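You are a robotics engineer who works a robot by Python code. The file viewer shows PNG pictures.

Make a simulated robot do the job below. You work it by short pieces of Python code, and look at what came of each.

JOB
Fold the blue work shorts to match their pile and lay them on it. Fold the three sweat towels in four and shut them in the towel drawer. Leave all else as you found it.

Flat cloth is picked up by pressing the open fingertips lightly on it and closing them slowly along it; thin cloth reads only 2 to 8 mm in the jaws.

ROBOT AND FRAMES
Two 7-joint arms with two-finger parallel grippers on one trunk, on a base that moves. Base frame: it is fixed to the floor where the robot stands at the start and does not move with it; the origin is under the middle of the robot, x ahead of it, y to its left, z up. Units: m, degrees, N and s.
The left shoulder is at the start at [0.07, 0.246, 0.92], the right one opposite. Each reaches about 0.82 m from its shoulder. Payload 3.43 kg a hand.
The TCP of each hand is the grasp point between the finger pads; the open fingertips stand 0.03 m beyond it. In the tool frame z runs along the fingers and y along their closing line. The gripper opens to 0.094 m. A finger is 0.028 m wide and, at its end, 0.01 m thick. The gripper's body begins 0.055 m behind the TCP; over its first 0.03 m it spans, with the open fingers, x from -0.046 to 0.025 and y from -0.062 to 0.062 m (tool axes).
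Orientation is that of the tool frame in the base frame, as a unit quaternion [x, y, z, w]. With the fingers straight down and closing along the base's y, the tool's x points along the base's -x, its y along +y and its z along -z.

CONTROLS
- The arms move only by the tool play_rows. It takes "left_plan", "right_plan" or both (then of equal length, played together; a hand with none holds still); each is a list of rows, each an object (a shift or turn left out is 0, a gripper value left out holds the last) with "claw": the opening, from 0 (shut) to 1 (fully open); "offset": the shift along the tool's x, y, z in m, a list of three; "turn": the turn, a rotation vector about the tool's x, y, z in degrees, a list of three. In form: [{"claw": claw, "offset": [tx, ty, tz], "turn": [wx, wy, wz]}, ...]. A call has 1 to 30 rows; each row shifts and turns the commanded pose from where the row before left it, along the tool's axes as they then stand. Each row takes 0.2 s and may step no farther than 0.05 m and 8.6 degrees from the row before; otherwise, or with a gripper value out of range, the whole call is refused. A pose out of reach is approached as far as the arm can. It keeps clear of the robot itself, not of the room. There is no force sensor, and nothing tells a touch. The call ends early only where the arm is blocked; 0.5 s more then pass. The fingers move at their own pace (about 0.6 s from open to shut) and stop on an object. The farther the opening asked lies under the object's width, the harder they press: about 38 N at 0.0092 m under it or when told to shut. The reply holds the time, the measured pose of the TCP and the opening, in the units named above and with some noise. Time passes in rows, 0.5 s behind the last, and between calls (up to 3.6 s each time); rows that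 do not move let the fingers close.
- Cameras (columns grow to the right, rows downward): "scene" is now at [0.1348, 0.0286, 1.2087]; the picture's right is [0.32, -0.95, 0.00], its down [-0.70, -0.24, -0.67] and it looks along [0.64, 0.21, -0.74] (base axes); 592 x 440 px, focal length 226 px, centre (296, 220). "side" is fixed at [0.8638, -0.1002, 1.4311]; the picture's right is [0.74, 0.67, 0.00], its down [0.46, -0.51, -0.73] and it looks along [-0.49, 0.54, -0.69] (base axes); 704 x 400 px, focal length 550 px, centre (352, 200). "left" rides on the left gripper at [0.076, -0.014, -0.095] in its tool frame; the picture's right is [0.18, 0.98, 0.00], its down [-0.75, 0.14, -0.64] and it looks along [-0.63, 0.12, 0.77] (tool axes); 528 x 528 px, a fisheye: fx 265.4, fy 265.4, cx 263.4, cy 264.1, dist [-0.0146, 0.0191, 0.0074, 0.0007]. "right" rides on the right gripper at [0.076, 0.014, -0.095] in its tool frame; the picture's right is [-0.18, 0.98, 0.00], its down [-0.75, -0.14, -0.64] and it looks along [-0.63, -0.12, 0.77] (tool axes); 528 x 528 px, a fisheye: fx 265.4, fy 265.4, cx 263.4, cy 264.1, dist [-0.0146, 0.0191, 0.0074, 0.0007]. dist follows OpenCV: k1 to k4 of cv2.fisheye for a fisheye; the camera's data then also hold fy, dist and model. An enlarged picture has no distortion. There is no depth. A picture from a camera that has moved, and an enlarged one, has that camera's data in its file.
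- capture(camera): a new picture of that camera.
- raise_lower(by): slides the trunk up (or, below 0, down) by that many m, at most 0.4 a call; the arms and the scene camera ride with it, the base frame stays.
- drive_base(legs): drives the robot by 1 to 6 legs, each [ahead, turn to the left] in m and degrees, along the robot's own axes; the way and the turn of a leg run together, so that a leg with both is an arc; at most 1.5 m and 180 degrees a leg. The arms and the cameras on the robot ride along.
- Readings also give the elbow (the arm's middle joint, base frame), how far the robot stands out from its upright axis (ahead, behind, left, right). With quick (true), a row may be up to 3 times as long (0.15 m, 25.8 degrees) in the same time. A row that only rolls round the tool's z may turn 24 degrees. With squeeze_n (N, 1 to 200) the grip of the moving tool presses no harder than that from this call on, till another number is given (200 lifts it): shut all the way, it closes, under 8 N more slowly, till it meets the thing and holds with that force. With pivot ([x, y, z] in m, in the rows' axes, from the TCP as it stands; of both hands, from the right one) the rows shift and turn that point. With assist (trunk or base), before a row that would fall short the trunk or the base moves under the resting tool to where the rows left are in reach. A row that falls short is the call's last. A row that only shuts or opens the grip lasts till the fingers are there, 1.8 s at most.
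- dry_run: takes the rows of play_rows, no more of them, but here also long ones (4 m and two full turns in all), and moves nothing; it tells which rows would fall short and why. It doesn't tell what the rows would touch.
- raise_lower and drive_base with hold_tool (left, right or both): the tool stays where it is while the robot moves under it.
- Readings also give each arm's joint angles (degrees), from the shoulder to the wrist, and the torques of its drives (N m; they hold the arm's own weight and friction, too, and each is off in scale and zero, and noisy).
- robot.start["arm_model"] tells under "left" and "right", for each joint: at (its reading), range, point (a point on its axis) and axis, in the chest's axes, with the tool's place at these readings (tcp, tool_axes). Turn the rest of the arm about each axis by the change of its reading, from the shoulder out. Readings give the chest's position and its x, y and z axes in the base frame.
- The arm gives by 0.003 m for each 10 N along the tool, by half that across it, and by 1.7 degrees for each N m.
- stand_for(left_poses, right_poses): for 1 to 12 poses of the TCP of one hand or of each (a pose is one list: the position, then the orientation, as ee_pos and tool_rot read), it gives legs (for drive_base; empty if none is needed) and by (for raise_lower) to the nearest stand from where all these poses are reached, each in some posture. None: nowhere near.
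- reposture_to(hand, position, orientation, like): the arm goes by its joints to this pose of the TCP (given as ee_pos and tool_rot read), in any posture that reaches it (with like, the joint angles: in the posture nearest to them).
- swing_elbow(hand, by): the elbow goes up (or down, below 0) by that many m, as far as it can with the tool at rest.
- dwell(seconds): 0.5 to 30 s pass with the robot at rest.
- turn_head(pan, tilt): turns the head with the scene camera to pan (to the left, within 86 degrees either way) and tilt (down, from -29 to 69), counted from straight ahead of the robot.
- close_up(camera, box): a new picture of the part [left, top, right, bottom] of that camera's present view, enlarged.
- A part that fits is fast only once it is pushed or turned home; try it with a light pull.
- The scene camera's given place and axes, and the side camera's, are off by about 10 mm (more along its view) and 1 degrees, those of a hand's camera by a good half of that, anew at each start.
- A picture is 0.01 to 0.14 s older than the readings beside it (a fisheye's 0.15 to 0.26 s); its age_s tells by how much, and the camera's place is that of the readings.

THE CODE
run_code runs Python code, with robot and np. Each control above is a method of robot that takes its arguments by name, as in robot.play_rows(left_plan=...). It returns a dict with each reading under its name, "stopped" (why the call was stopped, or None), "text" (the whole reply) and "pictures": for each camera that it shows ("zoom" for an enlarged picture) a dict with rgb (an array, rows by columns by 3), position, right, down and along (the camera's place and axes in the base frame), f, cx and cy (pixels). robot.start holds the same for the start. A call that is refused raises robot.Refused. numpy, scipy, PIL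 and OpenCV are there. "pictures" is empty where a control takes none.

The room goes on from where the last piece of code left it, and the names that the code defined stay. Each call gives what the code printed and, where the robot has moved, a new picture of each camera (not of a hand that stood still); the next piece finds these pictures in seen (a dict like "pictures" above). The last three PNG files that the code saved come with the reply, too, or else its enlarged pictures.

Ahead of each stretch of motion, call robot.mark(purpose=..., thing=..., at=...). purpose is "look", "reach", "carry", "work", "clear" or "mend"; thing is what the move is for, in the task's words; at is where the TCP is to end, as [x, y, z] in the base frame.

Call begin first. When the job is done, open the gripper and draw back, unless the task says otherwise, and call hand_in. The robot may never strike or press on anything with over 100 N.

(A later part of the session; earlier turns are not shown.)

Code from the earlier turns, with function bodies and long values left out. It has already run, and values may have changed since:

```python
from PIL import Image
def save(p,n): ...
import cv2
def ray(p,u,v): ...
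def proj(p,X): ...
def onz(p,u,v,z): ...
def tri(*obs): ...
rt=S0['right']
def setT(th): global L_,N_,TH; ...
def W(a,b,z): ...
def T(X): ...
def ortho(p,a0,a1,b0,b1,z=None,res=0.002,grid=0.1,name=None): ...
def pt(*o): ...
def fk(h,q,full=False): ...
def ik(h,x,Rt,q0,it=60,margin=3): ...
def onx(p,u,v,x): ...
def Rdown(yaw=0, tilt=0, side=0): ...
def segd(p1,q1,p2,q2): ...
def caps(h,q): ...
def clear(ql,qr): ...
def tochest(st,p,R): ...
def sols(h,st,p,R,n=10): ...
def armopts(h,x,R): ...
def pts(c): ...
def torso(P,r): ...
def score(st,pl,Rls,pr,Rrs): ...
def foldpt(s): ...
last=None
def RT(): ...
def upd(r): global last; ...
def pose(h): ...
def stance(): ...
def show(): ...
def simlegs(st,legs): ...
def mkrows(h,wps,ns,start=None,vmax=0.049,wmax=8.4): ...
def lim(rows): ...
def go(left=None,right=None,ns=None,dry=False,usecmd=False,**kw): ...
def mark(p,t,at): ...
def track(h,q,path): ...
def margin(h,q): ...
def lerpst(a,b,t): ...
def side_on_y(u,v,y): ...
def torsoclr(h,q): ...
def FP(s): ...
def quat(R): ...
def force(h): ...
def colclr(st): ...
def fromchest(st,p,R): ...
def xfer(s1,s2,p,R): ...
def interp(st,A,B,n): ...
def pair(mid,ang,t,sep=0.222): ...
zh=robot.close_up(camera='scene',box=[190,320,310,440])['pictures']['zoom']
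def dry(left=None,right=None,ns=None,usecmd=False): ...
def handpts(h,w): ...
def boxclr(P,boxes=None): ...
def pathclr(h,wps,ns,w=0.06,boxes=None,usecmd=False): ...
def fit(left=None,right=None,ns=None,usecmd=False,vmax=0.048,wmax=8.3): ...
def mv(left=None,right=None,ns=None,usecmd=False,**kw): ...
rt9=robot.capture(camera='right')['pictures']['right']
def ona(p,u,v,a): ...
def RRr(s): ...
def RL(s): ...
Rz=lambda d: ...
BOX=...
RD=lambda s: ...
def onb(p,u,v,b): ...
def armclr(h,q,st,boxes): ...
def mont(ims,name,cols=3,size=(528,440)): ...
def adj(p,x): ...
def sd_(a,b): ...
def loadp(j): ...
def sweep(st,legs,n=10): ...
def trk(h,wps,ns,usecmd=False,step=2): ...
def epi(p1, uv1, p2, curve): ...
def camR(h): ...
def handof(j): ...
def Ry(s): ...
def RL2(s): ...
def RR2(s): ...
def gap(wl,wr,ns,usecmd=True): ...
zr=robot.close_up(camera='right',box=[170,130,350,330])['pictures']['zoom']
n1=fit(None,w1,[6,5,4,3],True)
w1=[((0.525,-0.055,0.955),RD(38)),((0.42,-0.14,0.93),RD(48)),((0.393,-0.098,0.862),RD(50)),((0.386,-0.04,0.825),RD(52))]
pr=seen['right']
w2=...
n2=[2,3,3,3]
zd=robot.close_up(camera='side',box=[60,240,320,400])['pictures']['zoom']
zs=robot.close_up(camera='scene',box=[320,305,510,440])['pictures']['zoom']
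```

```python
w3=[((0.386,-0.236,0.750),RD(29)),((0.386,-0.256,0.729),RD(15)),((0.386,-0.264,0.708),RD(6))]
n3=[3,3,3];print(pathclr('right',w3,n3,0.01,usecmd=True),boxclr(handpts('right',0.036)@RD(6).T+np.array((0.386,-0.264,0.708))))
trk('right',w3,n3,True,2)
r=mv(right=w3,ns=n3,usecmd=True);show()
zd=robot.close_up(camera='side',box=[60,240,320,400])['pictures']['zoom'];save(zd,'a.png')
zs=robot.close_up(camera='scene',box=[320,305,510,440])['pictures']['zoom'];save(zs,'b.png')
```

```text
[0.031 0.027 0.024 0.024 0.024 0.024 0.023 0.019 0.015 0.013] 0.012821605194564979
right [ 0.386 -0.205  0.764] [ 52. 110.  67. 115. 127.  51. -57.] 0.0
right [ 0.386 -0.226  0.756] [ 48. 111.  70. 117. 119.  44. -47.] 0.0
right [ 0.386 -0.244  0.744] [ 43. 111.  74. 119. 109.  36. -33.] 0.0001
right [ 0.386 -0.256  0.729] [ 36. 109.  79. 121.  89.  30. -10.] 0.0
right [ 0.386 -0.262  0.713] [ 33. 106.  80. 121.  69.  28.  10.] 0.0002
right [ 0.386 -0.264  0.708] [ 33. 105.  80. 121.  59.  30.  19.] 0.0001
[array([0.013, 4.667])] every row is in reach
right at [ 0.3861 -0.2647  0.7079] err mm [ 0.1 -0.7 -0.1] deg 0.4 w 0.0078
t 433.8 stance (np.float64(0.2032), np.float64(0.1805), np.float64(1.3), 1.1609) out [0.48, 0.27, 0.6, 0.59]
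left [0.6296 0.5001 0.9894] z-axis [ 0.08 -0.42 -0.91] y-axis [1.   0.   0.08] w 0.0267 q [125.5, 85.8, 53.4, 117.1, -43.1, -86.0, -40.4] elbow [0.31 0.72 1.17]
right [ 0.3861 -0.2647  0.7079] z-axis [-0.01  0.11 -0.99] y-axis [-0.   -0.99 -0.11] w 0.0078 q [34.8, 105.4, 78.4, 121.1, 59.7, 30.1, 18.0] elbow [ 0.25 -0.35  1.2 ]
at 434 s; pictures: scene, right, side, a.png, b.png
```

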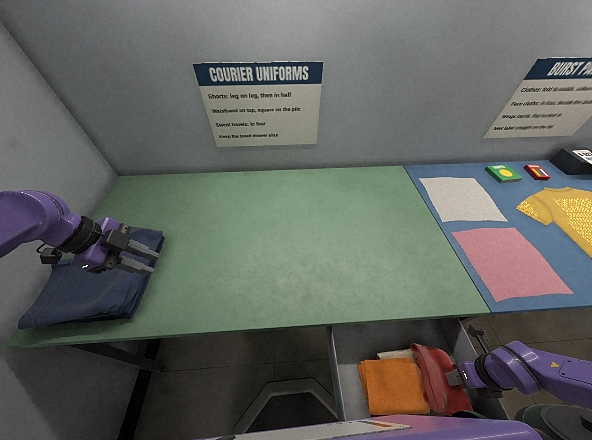

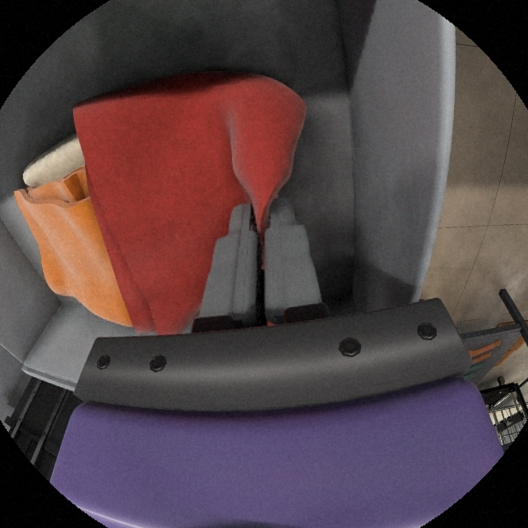

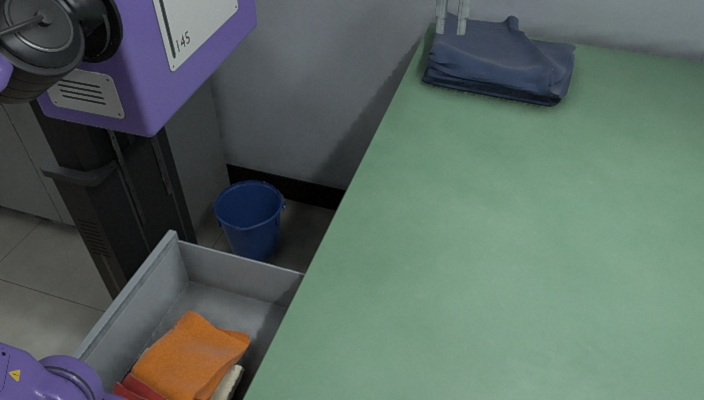

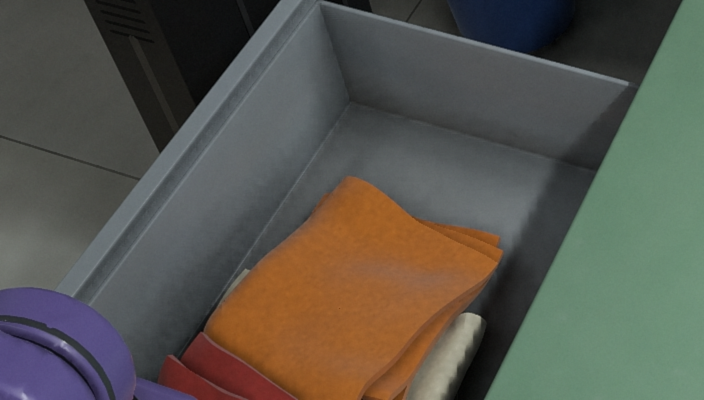

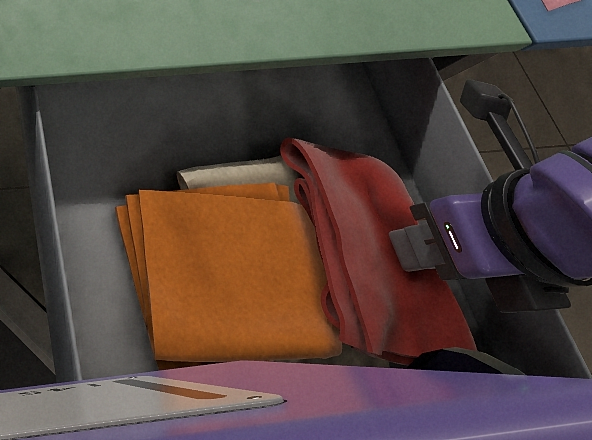

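```python
w4=[((0.386,-0.279,0.703),RD(-10)),((0.386,-0.272,0.705),RD(-10),0.40),((0.386,-0.265,0.745),RD(-9)),((0.375,-0.25,0.825),Ry(8)@RD(-3))]
n4=[4,3,3,4];print(pathclr('right',w4,n4,0.01,usecmd=True)[:5],pathclr('right',w4,n4,0.038,usecmd=True)[6:])
trk('right',w4,n4,True,3)
mark('carry','red sweat towel',(0.386,-0.279,0.703))
r=mv(right=w4[:1],ns=n4[:1],usecmd=True)
mark('clear','red sweat towel',(0.375,-0.25,0.825))
r=mv(right=w4[1:],ns=n4[1:],usecmd=True);show()
zr=robot.close_up(camera='right',box=[60,20,420,330])['pictures']['zoom'];save(zr,'a.png')
zs=robot.close_up(camera='scene',box=[320,305,510,440])['pictures']['zoom'];save(zs,'b.png')
```

```text
[0.013 0.017 0.019 0.015 0.014] [0.004 0.007 0.009 0.012 0.016 0.02  0.031 0.049 0.062]
right [ 0.386 -0.264  0.708] [ 35. 105.  78. 121.  59.  30.  19.] 0.0001
right [ 0.386 -0.277  0.704] [ 37. 103.  76. 124.  30.  42.  40.] 0.0
right [ 0.386 -0.275  0.704] [ 37. 102.  75. 126.  22.  48.  44.] 0.0
right [ 0.386 -0.268  0.728] [ 37. 106.  77. 130.  24.  50.  41.] 0.0
right [ 0.381 -0.257  0.789] [ 38. 121.  80. 141.  32.  44.  35.] 0.0002
right [ 0.375 -0.25   0.825] [ 33. 129.  85. 141.  54.  29.  22.] 0.0221
[array([0.005, 4.   ])] every row is in reach
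right at [ 0.3856 -0.2794  0.7032] err mm [-0.4 -0.4  0.2] deg 0.1 w 0.0078
[array([0.025, 2.499])] right hand would fall short: row 9, 10 (row 9: joint 4 at its end (1 is at the shoulder); short by 0.005 m and 0.0 degrees; the last pose is in reach with the trunk moved by 0.05 m; with assist the robot looks for a place from which the rows are in reach)
Traceback (most recent call last):
  File "code162", line 7, in <module>
    r=mv(right=w4[1:],ns=n4[1:],usecmd=True);show()
  File "code54", line 15, in mv
    if not dry(left,right,ns,usecmd): raise RuntimeError('not in reach')
                                      ^^^^^^^^^^^^^^^^^^^^^^^^^^^^^^^^^^
RuntimeError: not in reach
at 435 s; pictures: scene, right, side
```

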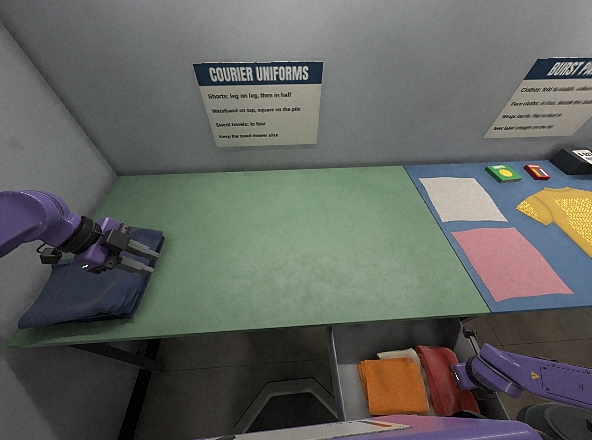

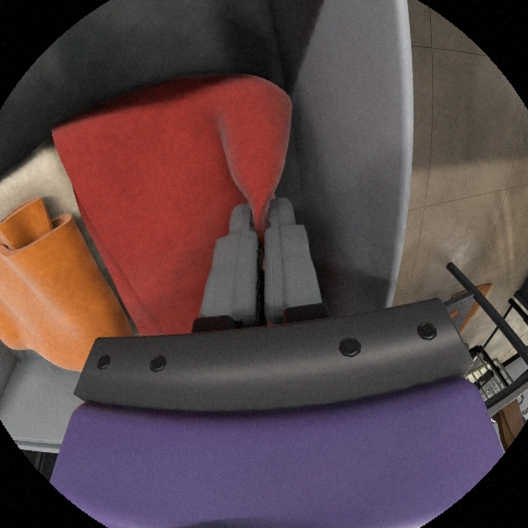

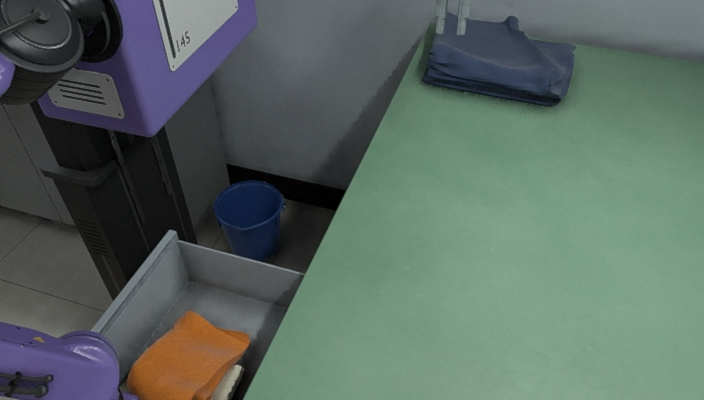

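```python
w4=[((0.386,-0.272,0.705),RD(-10),0.40),((0.386,-0.267,0.745),RD(-6)),((0.372,-0.268,0.82),Ry(12)@RD(16))]
n4=[3,3,5];print(pathclr('right',w4,n4,0.038,usecmd=True)[2:])
trk('right',w4,n4,True,3)
mark('clear','red sweat towel',(0.372,-0.268,0.82))
r=mv(right=w4,ns=n4,usecmd=True);show()
zr=robot.close_up(camera='right',box=[60,20,420,330])['pictures']['zoom'];save(zr,'a.png')
zs=robot.close_up(camera='scene',box=[320,305,510,440])['pictures']['zoom'];save(zs,'b.png')
```

```text
[0.005 0.007 0.009 0.011 0.015 0.017 0.019 0.028 0.039 0.046]
right [ 0.386 -0.279  0.703] [ 38. 102.  74. 125.  23.  48.  43.] 0.0
right [ 0.386 -0.272  0.705] [ 38. 102.  74. 126.  21.  49.  44.] 0.0
right [ 0.386 -0.267  0.745] [ 38. 111.  78. 132.  33.  46.  34.] 0.0
right [ 0.378 -0.268  0.796] [ 32. 126.  83. 135.  76.  23.   3.] 0.0002
right [ 0.372 -0.268  0.82 ] [ 43. 133.  76. 133. 112.  28. -42.] 0.0001
[array([0.018, 5.005])] every row is in reach
right at [ 0.3725 -0.2685  0.8202] err mm [ 0.5 -0.5  0.2] deg 0.4 w 0.0378
t 438.0 stance (np.float64(0.2032), np.float64(0.1805), np.float64(1.3), 1.1604) out [0.48, 0.27, 0.6, 0.56]
left [0.6298 0.5001 0.9892] z-axis [ 0.08 -0.42 -0.91] y-axis [1.   0.   0.08] w 0.0267 q [125.6, 85.8, 53.5, 117.0, -43.0, -86.1, -40.3] elbow [0.31 0.72 1.17]
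right [ 0.3725 -0.2685  0.8202] z-axis [ 0.2   0.27 -0.94] y-axis [ 0.05 -0.96 -0.27] w 0.0378 q [42.8, 133.1, 75.6, 132.6, 111.0, 28.8, -41.0] elbow [ 0.16 -0.3   1.28]
at 438 s; pictures: scene, right, side, a.png, b.png
```

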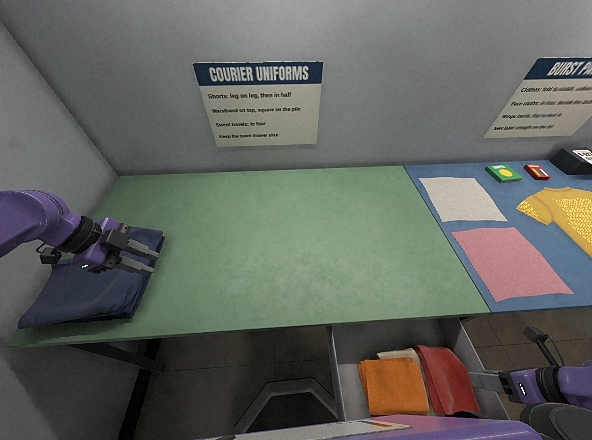

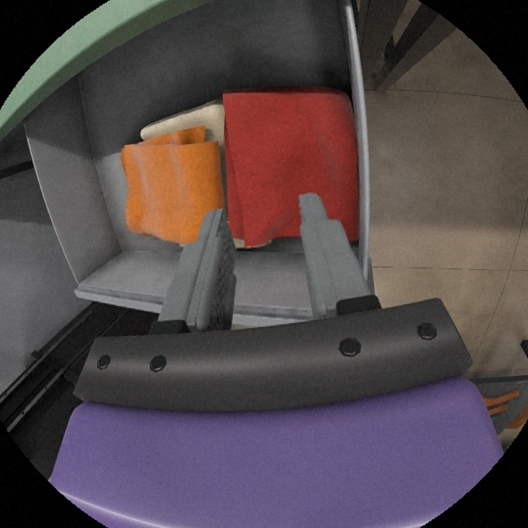

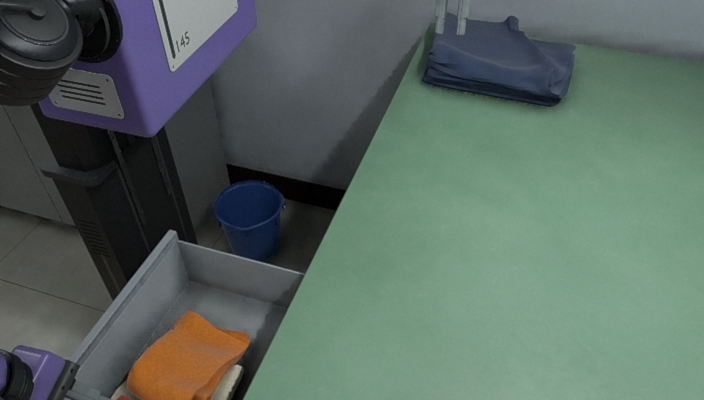

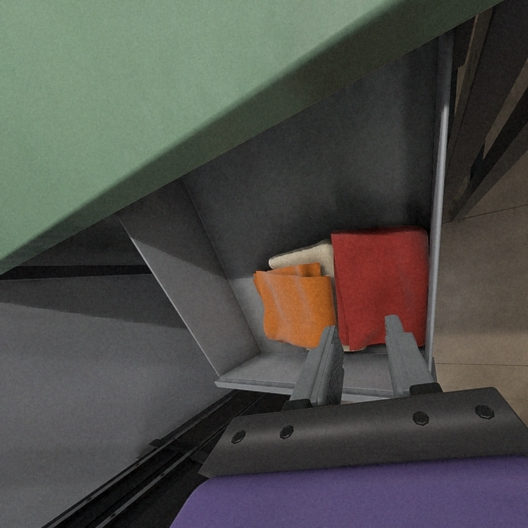

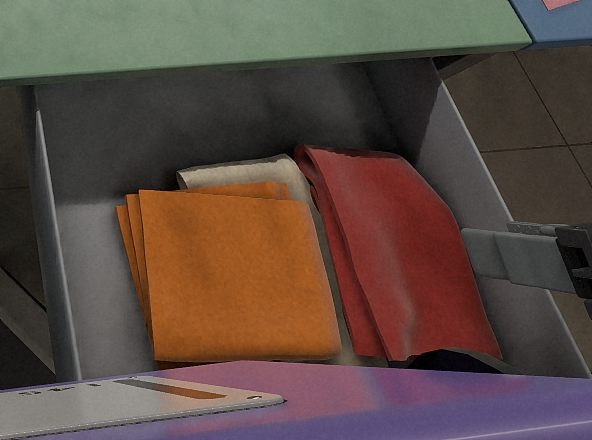

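```python
pr=seen['right']
zr=robot.close_up(camera='right',box=[190,70,380,270])['pictures']['zoom'];save(zr,'a.png')
print('red back-left',pt((pr,223.5,93),(zs,300,146)),'front-left top',pt((pr,246,246),(zs,391,361)))
print('orange back-right',pt((pr,219,143),(zs,309,203)))
Rp=Rdown(-180,-50)
w5=[((0.27,-0.27,0.815),Ry(30)@RD(14),0.2),((0.195,-0.255,0.775),Ry(46)@RD(8),0.0),((0.195,-0.24,0.715),Ry(50)@RD(4)),((0.215,-0.238,0.71),Ry(50)@RD(4))]
n5=fit(None,w5,[4,4,3,2],True);print(n5,pathclr('right',w5,n5,0.01,usecmd=True))
w6=[((0.30,-0.238,0.71),),((0.46,-0.238,0.71),),((0.49,-0.238,0.71),)];n6=[4,6,3]
trk('right',w5+w6,n5+n6,True,2);dry(None,w5+w6,n5+n6,True)
print(pathclr('right',w5+w6,n5+n6,0.0,boxes=BOX[:1],usecmd=True)[-4:])
```

```text
red back-left (array([ 0.4692, -0.1971,  0.6766]), [0.0046, 0.0046]) front-left top (array([ 0.3098, -0.2001,  0.6867]), [0.0046, 0.0046])
orange back-right (array([ 0.4211, -0.1848,  0.6781]), [0.0032, 0.0032])
[4, 4, 3, 2] [0.058 0.056 0.055 0.038 0.032 0.027 0.031 0.033 0.031 0.027 0.027 0.027 0.018 0.007]
right [ 0.372 -0.268  0.82 ] [ 43. 133.  75. 133. 111.  29. -41.] 0.0
right [ 0.325 -0.269  0.818] [ 48. 141.  61. 133. 134.  23. -77.] 0.0
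right [ 0.27  -0.27   0.815] [ 53. 141.  52. 129. 134.  24. -86.] 0.0447
right [ 0.222 -0.265  0.801] [ 55. 141.  44. 128. 134.  16. -89.] 0.0812
right [ 0.195 -0.255  0.775] [ 59. 141.  35. 128. 134.   5. -89.] 0.1074
right [ 0.195 -0.244  0.729] [  71.  141.   28.  115.  154.   22. -117.] 0.0968
right [ 0.202 -0.239  0.711] [  75.  141.   25.  114.  154.   19. -117.] 0.0984
right [ 0.231 -0.238  0.71 ] [  78.  141.   25.  115.  154.   18. -117.] 0.0875
right [ 0.276 -0.238  0.71 ] [  82.  141.   26.  117.  154.   16. -117.] 0.071
right [ 0.326 -0.238  0.71 ] [  87.  141.   25.  117.  154.   13. -117.] 0.0527
right [ 0.387 -0.238  0.71 ] [  95.  141.   23.  119.  154.    6. -113.] 0.03
right [ 0.442 -0.238  0.71 ] [ 103.  141.   20.  118.  158.    2. -116.] 0.0099
right [ 0.473 -0.238  0.71 ] [ 109.  141.   18.  116.  158.   -1. -115.] 0.0
right [ 0.49  -0.238  0.71 ] [ 111.  138.   17.  116.  160.   -3. -113.] 0.0001
[array([0.031, 4.527])] right hand would fall short: row 4, 5, 6, 7, 8, 10, 11 (row 4: joint 2, 5 at its end (1 is at the shoulder); short by 0.005 m and 1.0 degrees; another posture of the arm reaches the last pose; with assist the robot looks for a place from which the rows are in reach)
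[0.057 0.047 0.039 0.035]
at 438 s; pictures: scene, side, a.png
```

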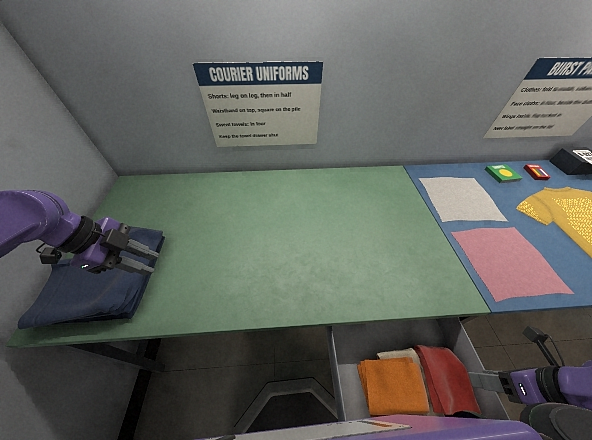

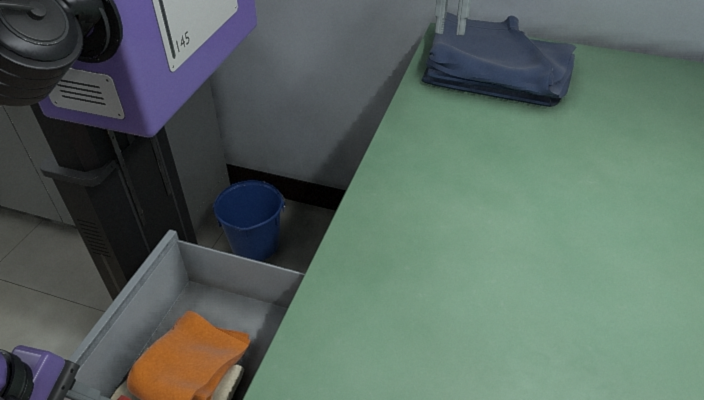

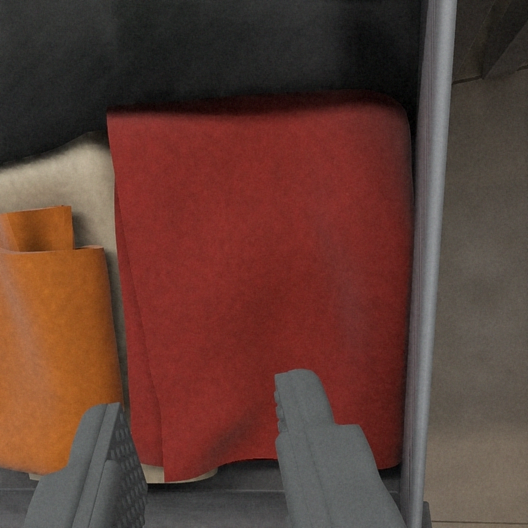

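```python
def lead(R,w=0.0):
    # how far the fingertips stand ahead (along a) of the TCP
    return max((R@np.array([x,y,0.03]))[0] for x in(-0.014,0.014) for y in(-0.01-w/2,0.01+w/2))
def plan(s0,d0,s1,d1,b0,b1,yaw=0):
    R0=Rz(yaw)@Ry(s0)@RD(d0);R1=Rz(yaw)@Ry(s1)@RD(d1);Rm=Rz(yaw)@Ry((s0+s1)/2)@RD((d0+d1)/2)
    a0=0.255-lead(R0)-0.012
    return [((0.28,-0.27,0.81),Rz(yaw/2)@Ry((12+s0)/2)@RD((16+d0)/2),0.15),((a0,b0,0.785),R0,0.0),((a0,b0,0.735),R0),((0.39-lead(Rm),(b0+b1)/2,0.722),Rm),((0.50-lead(R1),b1,0.71),R1),((0.525-lead(R1),b1,0.71),R1)]
for prm in [(15,16,42,10,-0.27,-0.27),(10,20,40,20,-0.27,-0.27),(20,10,42,0,-0.27,-0.27),(10,10,42,10,-0.27,-0.27,-20),(20,16,42,16,-0.27,-0.27,20),(20,16,42,16,-0.27,-0.27,-30)]:
    w=plan(*prm);n=fit(None,w,[4,3,3,6,5,3],True)
    print(prm,n,pathclr('right',w[:3],n[:3],0.01,usecmd=True).min(),pathclr('right',w,n,0.0,boxes=BOX[:1],usecmd=True).min());dry(None,w,n,True)
```

```text
(15, 16, 42, 10, -0.27, -0.27) [4, 3, 3, 6, 5, 3] 0.012 0.03
[array([0.031, 2.766])] every row is in reach
(10, 20, 40, 20, -0.27, -0.27) [4, 3, 3, 6, 5, 3] 0.012 0.02
[array([0.031, 3.   ])] every row is in reach
(20, 10, 42, 0, -0.27, -0.27) [4, 3, 3, 6, 5, 3] 0.012 0.032
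[array([0.031, 2.416])] every row is in reach
(10, 10, 42, 10, -0.27, -0.27, -20) [4, 3, 3, 6, 5, 3] 0.01 0.026
[array([0.031, 3.665])] every row is in reach
(20, 16, 42, 16, -0.27, -0.27, 20) [4, 3, 3, 6, 5, 3] 0.01 0.002
[array([0.031, 3.589])] every row is in reach
(20, 16, 42, 16, -0.27, -0.27, -30) [4, 3, 3, 6, 5, 3] 0.01 0.023
[array([0.032, 5.174])] right hand would fall short: row 6, 7 (row 6: joint 2, 5 at its end (1 is at the shoulder); short by 0.019 m and 4.0 degrees; another posture of the arm reaches the last pose; with assist the robot looks for a place from which the rows are in reach)
at 438 s; pictures: scene, side
```

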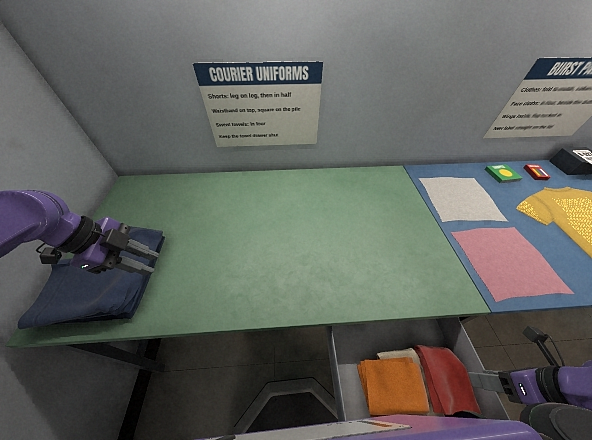

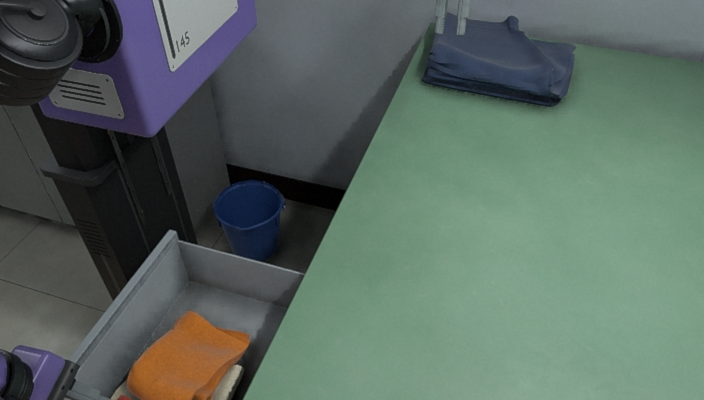

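```python
w=plan(20,10,42,0,-0.26,-0.26);R1=w[-1][1]
w[-2]=((0.495-lead(R1),-0.26,0.71),R1);w[-1]=((0.519-lead(R1),-0.26,0.71),R1)
assert dry(None,w,[4,3,3,7,6,3],True)
mark('reach','towel drawer',w[2][0])
r=mv(right=w[:3],ns=[4,3,3],usecmd=True)
mark('work','towel drawer',w[-1][0])
r=mv(right=w[3:],ns=[8,6,3],usecmd=True);show();print(r['stopped'],last['right_joint torques'])
```

```text
[array([0.027, 2.013])] every row is in reach
[array([0.027, 1.667])] every row is in reach
right at [ 0.219  -0.2604  0.7358] err mm [-0.1 -0.4  0.8] deg 0.1 w 0.0
[array([0.021, 2.013])] every row is in reach
right at [ 0.4879 -0.2607  0.7101] err mm [-0.7 -0.7  0.1] deg 0.1 w 0.0
t 444.3 stance (np.float64(0.2032), np.float64(0.1805), np.float64(1.3), 1.1599) out [0.48, 0.27, 0.6, 0.58]
left [0.6297 0.5001 0.9896] z-axis [ 0.08 -0.42 -0.91] y-axis [1.   0.   0.08] w 0.0267 q [125.6, 85.7, 53.5, 117.0, -42.9, -86.2, -40.2] elbow [0.31 0.72 1.17]
right [ 0.4879 -0.2607  0.7101] z-axis [ 0.67  0.   -0.74] y-axis [ 0. -1. -0.] w 0.0 q [95.8, 115.7, 22.0, 117.8, 144.9, -20.3, -69.1] elbow [ 0.17 -0.33  1.12]
None [2.63, -1.8, 5.19, 2.91, -0.27, -0.4, 0.06]
at 444 s; pictures: scene, right, side
```

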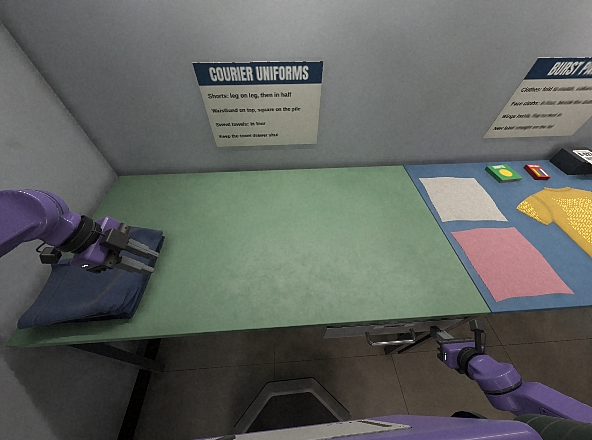

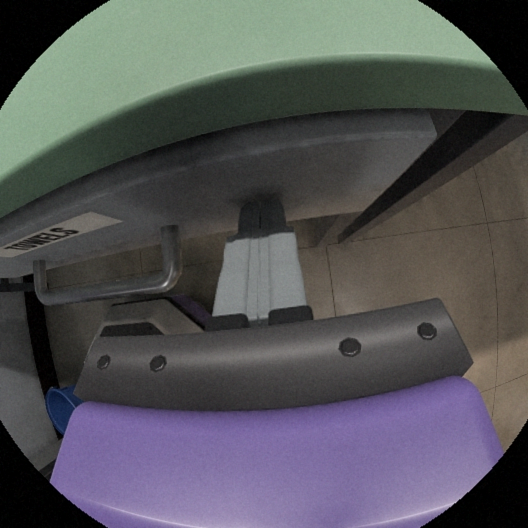

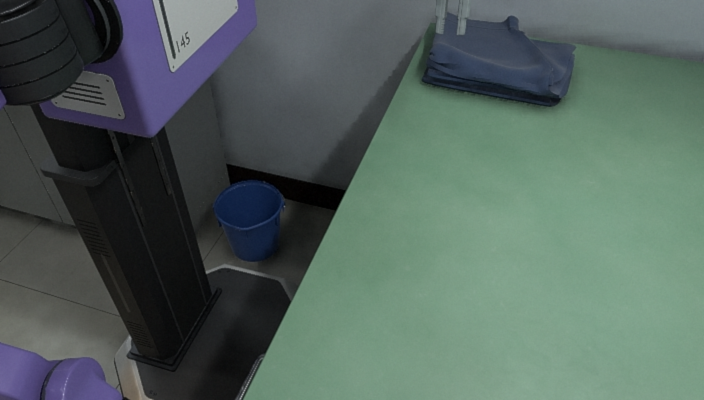

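```python
zd=robot.close_up(camera='side',box=[200,320,320,400])['pictures']['zoom'];save(zd,'a.png')
zs=robot.close_up(camera='scene',box=[315,300,485,370])['pictures']['zoom']
o1=ortho(zs,0.44,0.60,-0.36,0.10,z=0.677,res=0.0005,grid=0.02)
cands=[loadp(f'pics/{k}_scene.json') for k in ('000','054','113')]
o2=ortho(rt9,0.44,0.60,-0.36,0.10,z=0.677,res=0.0005,grid=0.02)
o3=ortho(seen['right'],0.44,0.60,-0.36,0.10,z=0.677,res=0.0005,grid=0.02)
o4=ortho(zh,0.44,0.60,-0.36,0.10,z=0.677,res=0.0005,grid=0.02)
Image.fromarray(np.vstack([np.hstack([o1,o4]),np.hstack([o3,o2])])).save('b.png')
```

```text
at 444 s; pictures: a.png, b.png
```

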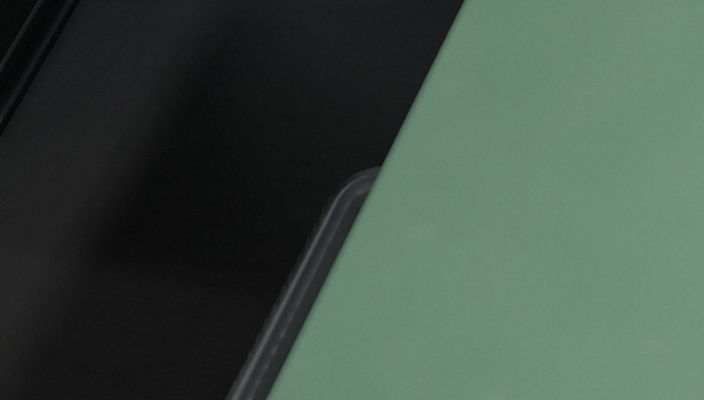

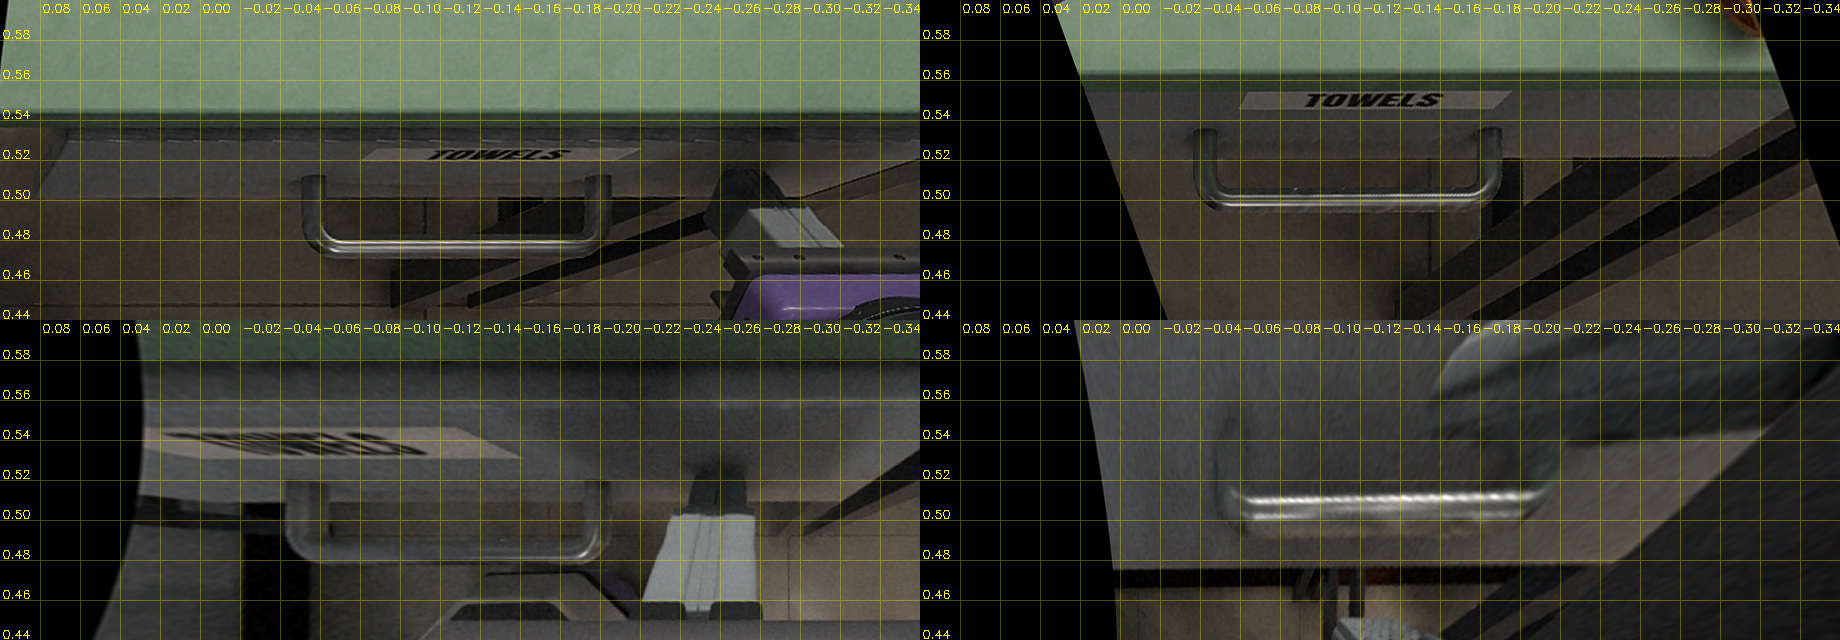

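```python
R2=Ry(47)@RD(0)
w=[((0.540-lead(R2),-0.26,0.71),R2)]
print(pathclr('right',w,[4],0.0,boxes=BOX[:1],usecmd=True))
mark('work','towel drawer',w[-1][0])
r=mv(right=w,ns=[4],usecmd=True);show();print(r['stopped'],last['right_joint torques'])
zs=robot.close_up(camera='scene',box=[315,300,485,370])['pictures']['zoom']
pr=robot.capture(camera='right')['pictures']['right']
o1=ortho(zs,0.44,0.60,-0.36,0.10,z=0.677,res=0.0005,grid=0.02);o3=ortho(pr,0.44,0.60,-0.36,0.10,z=0.677,res=0.0005,grid=0.02)
Image.fromarray(np.vstack([np.hstack([o1,o4]),np.hstack([o3,o2])])).save('b.png')
```

```text
[0.035 0.033 0.03  0.029 0.028]
[array([0.006, 1.25 ])] every row is in reach
right at [ 0.4973 -0.2605  0.7085] err mm [-11.2  -0.5  -1.5] deg 1.1 w 0.0
t 445.7 stance (np.float64(0.203), np.float64(0.1804), np.float64(1.2), 1.1612) out [0.48, 0.27, 0.6, 0.57]
left [0.6274 0.4994 0.9909] z-axis [ 0.08 -0.42 -0.91] y-axis [ 1.   -0.    0.09] w 0.0267 q [125.5, 85.7, 53.4, 117.0, -43.1, -86.0, -40.4] elbow [0.31 0.72 1.17]
right [ 0.4973 -0.2605  0.7085] z-axis [ 0.72 -0.   -0.7 ] y-axis [-0.01 -1.    0.  ] w 0.0 q [104.9, 120.8, 16.2, 115.5, 138.9, -18.2, -69.6] elbow [ 0.16 -0.32  1.1 ]
None [11.48, -7.41, 13.14, 8.03, -1.02, -1.25, 0.06]
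at 446 s; pictures: scene, right, side, b.png
```

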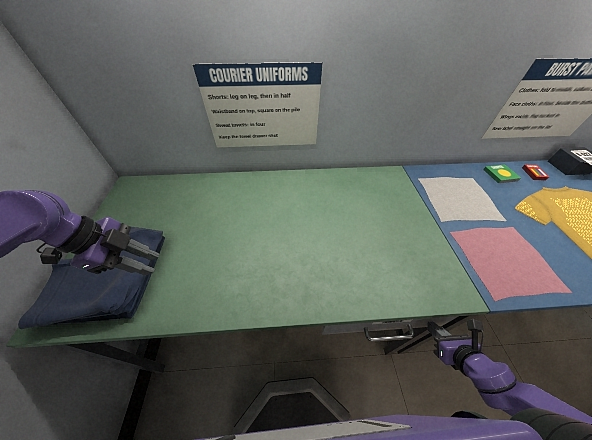

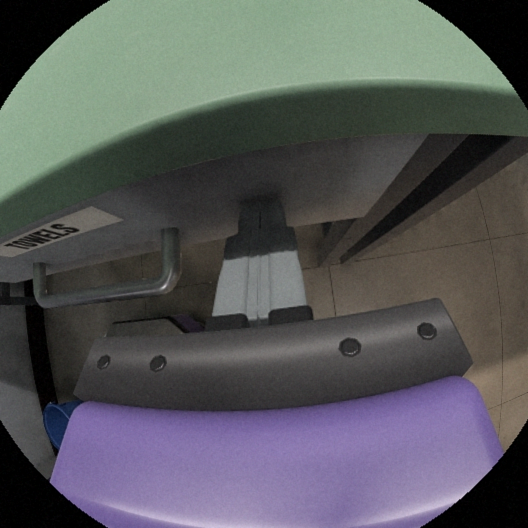

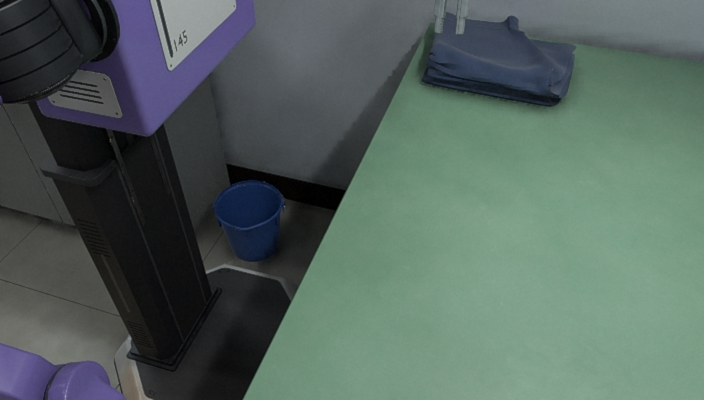

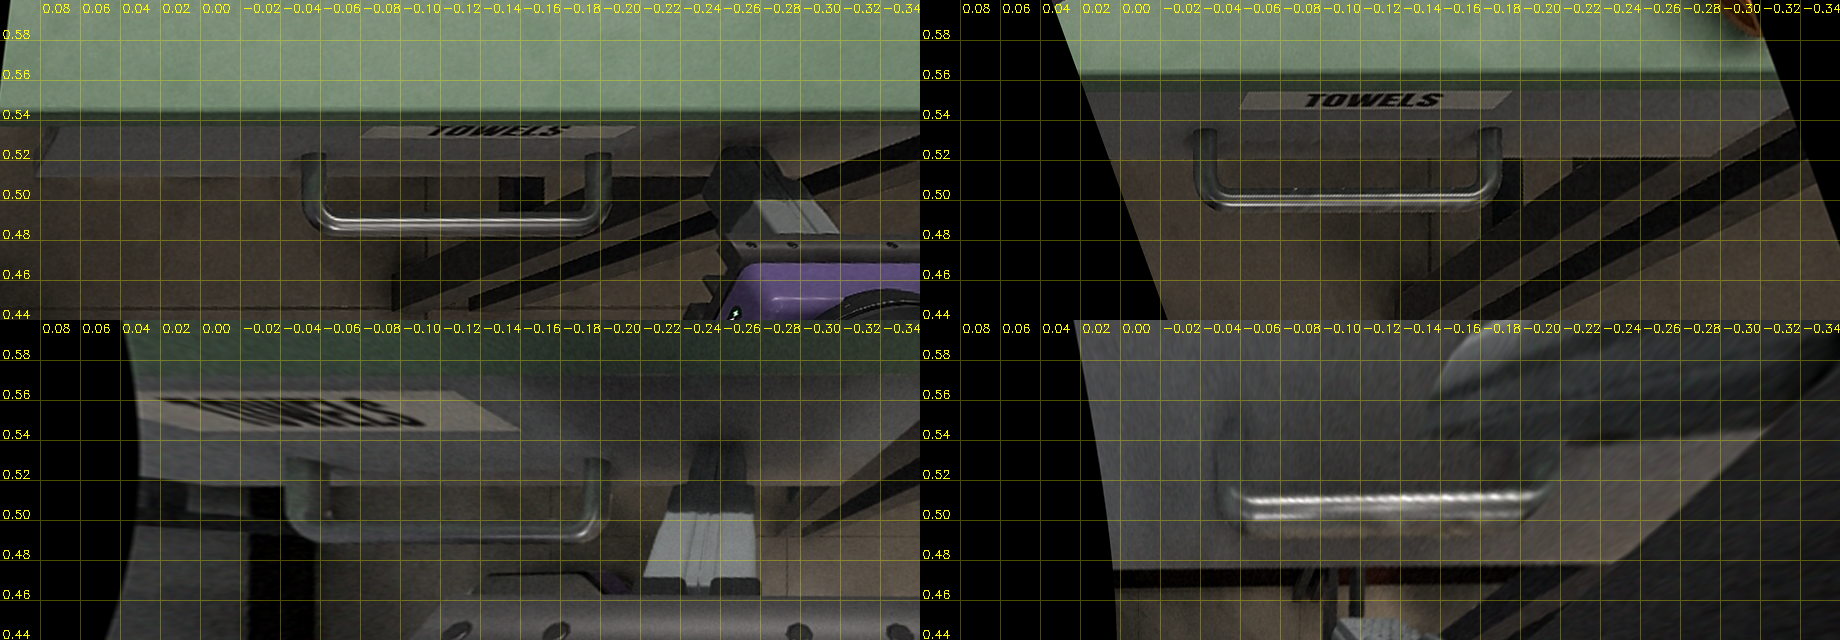

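```python
P,R=pose('right');PL,RL_=pose('left')
wr=[((0.45,-0.265,0.722),Ry(42)@RD(2),0.3),((0.385,-0.30,0.77),Ry(28)@RD(10),1.0)]
wl=[((0.615,0.50,0.995),None,0.55),((0.58,0.50,1.01),None,1.0)]
trk('right',wr,[4,5],True,3)
mark('clear','towel drawer',wr[-1][0])
r=mv(left=wl,right=wr,ns=[4,5],usecmd=True);show();print(last['right_joint torques'])
zs=robot.close_up(camera='scene',box=[315,300,485,370])['pictures']['zoom']
o1=ortho(zs,0.44,0.60,-0.36,0.10,z=0.677,res=0.0005,grid=0.02);Image.fromarray(o1).save('a.png')
zd=robot.close_up(camera='side',box=[400,0,600,120])['pictures']['zoom'];save(zd,'b.png')
zp_=robot.close_up(camera='scene',box=[0,205,190,340])['pictures']['zoom'];save(zp_,'c.png')
```

```text
right [ 0.509 -0.26   0.71 ] [107. 121.  15. 115. 138. -18. -69.] 0.0
right [ 0.466 -0.263  0.718] [ 95. 124.  24. 119. 136. -13. -71.] 0.0
right [ 0.42  -0.277  0.74 ] [ 78. 127.  38. 122. 136.  -2. -72.] 0.0
right [ 0.385 -0.3    0.77 ] [ 61. 129.  54. 123. 135.  12. -72.] 0.0
[array([0.009, 0.   ]), array([0.021, 3.223])] every row is in reach
left at [0.5795 0.5003 1.0093] err mm [-0.5  0.3 -0.7] deg 0.4 w 0.0937
right at [ 0.3844 -0.2998  0.771 ] err mm [-0.6  0.2  1. ] deg 0.4 w 0.0937
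t 448.0 stance (np.float64(0.2032), np.float64(0.1805), np.float64(1.3), 1.1607) out [0.44, 0.27, 0.6, 0.57]
left [0.5795 0.5003 1.0093] z-axis [ 0.08 -0.43 -0.9 ] y-axis [1.   0.01 0.08] w 0.0937 q [128.6, 97.5, 57.0, 127.0, -41.6, -96.7, -32.3] elbow [0.26 0.72 1.14]
right [ 0.3844 -0.2998  0.771 ] z-axis [ 0.46  0.17 -0.87] y-axis [ 0.08 -0.99 -0.15] w 0.0937 q [60.5, 129.7, 54.4, 123.4, 135.5, 12.0, -71.8] elbow [ 0.13 -0.31  1.23]
[-1.97, 5.49, 3.2, 0.63, 0.14, 0.0, 0.04]
at 448 s; pictures: scene, right, left, side, a.png, b.png, c.png
```

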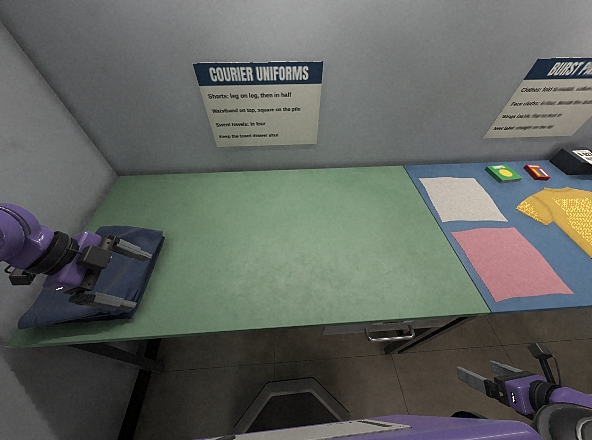

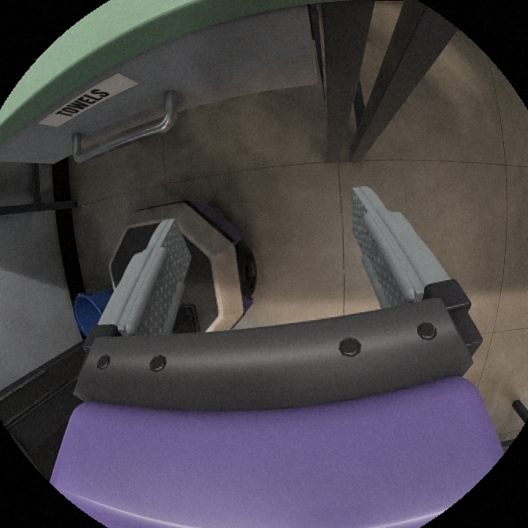

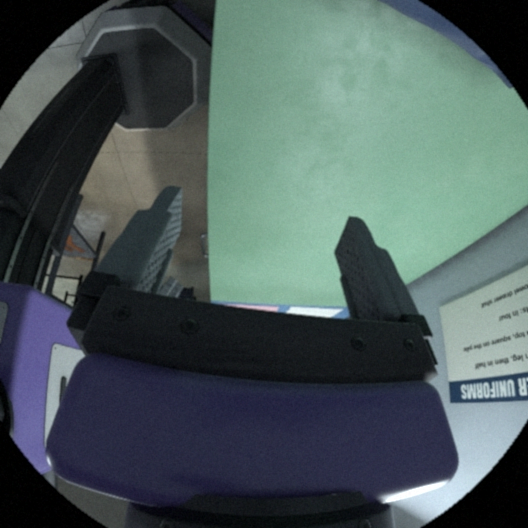

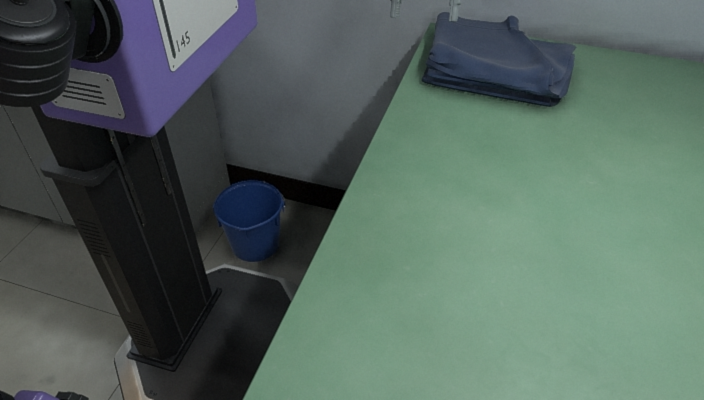

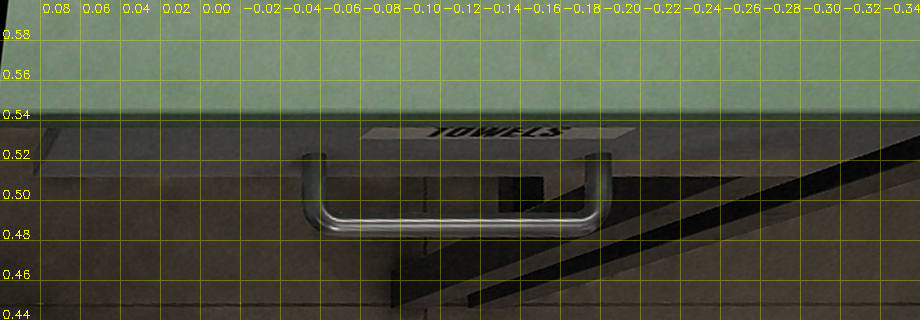

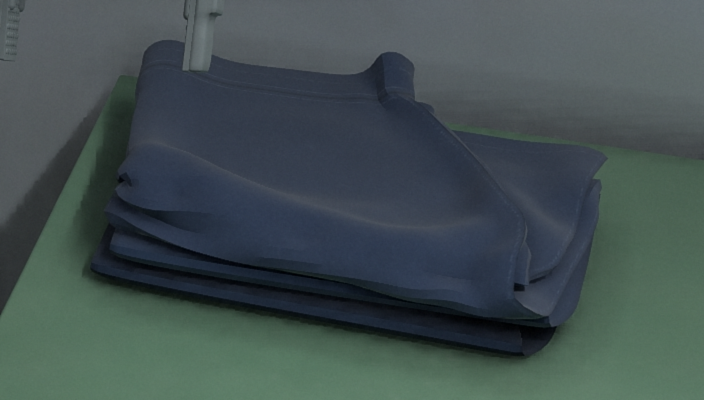

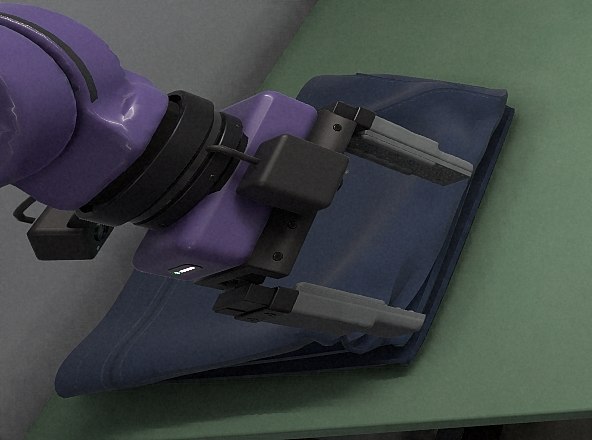

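```python
now=seen['right']
ims=[ortho(p_,0.44,0.60,-0.24,0.0,z=0.677,res=0.0004,grid=0.02) for p_ in (rt,rt9,pr,now)]
Image.fromarray(np.vstack([np.hstack(ims[:2]),np.hstack(ims[2:])])).save('a.png')
s0=robot.start['pictures']['side']['rgb'][320:400,200:320];s1=seen['side']['rgb'][320:400,200:320]
Image.fromarray(cv2.resize(np.hstack([s0,s1]),None,fx=4,fy=4,interpolation=cv2.INTER_CUBIC)).save('b.png')
print([T(np.array(p_['position'])).round(3) for p_ in (rt,rt9,pr,now)])
```

```text
[array([ 0.338, -0.088,  1.108]), array([ 0.357, -0.048,  0.771]), array([ 0.481, -0.274,  0.828]), array([ 0.408, -0.33 ,  0.886])]
at 448 s; pictures: a.png, b.png
```

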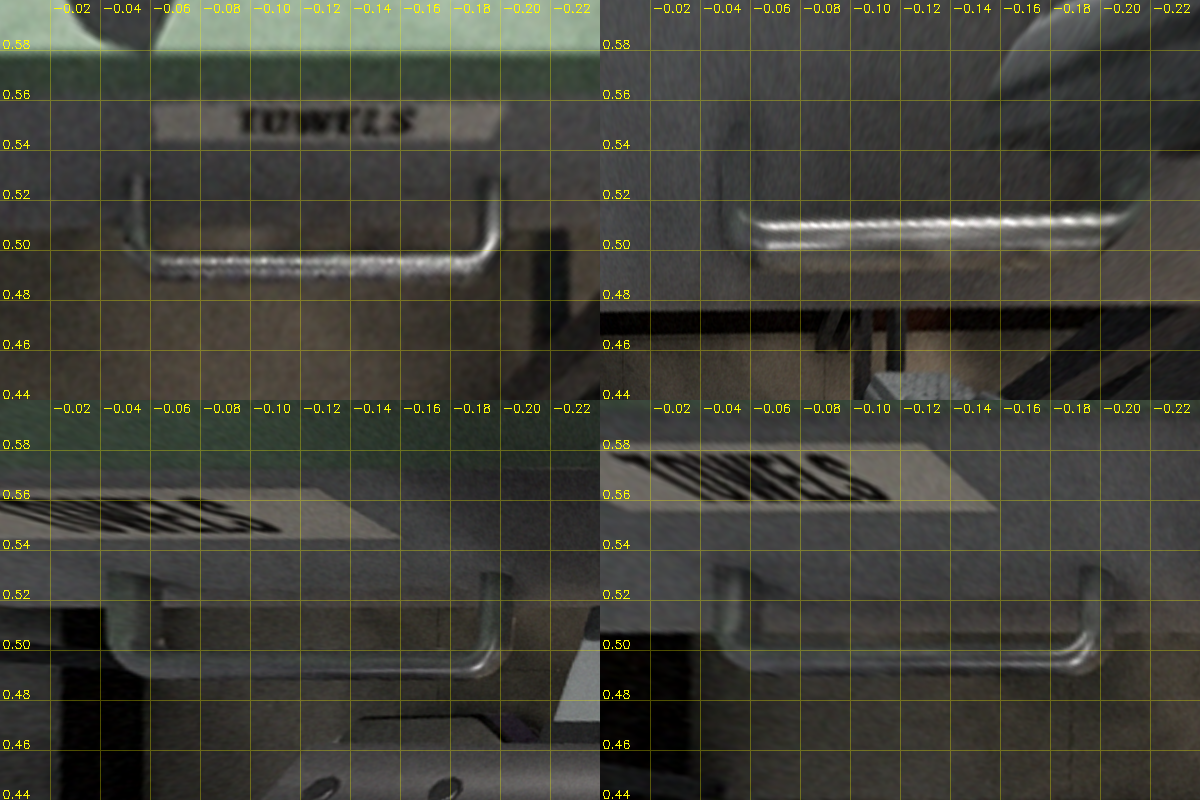

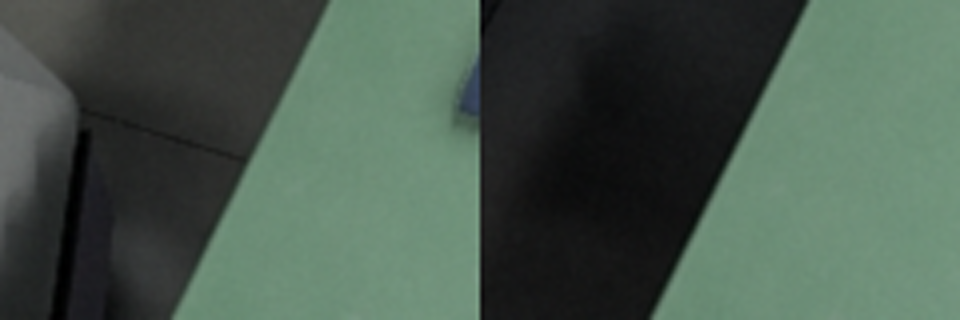

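Request:
hand_in()

```text
Handed in.
```

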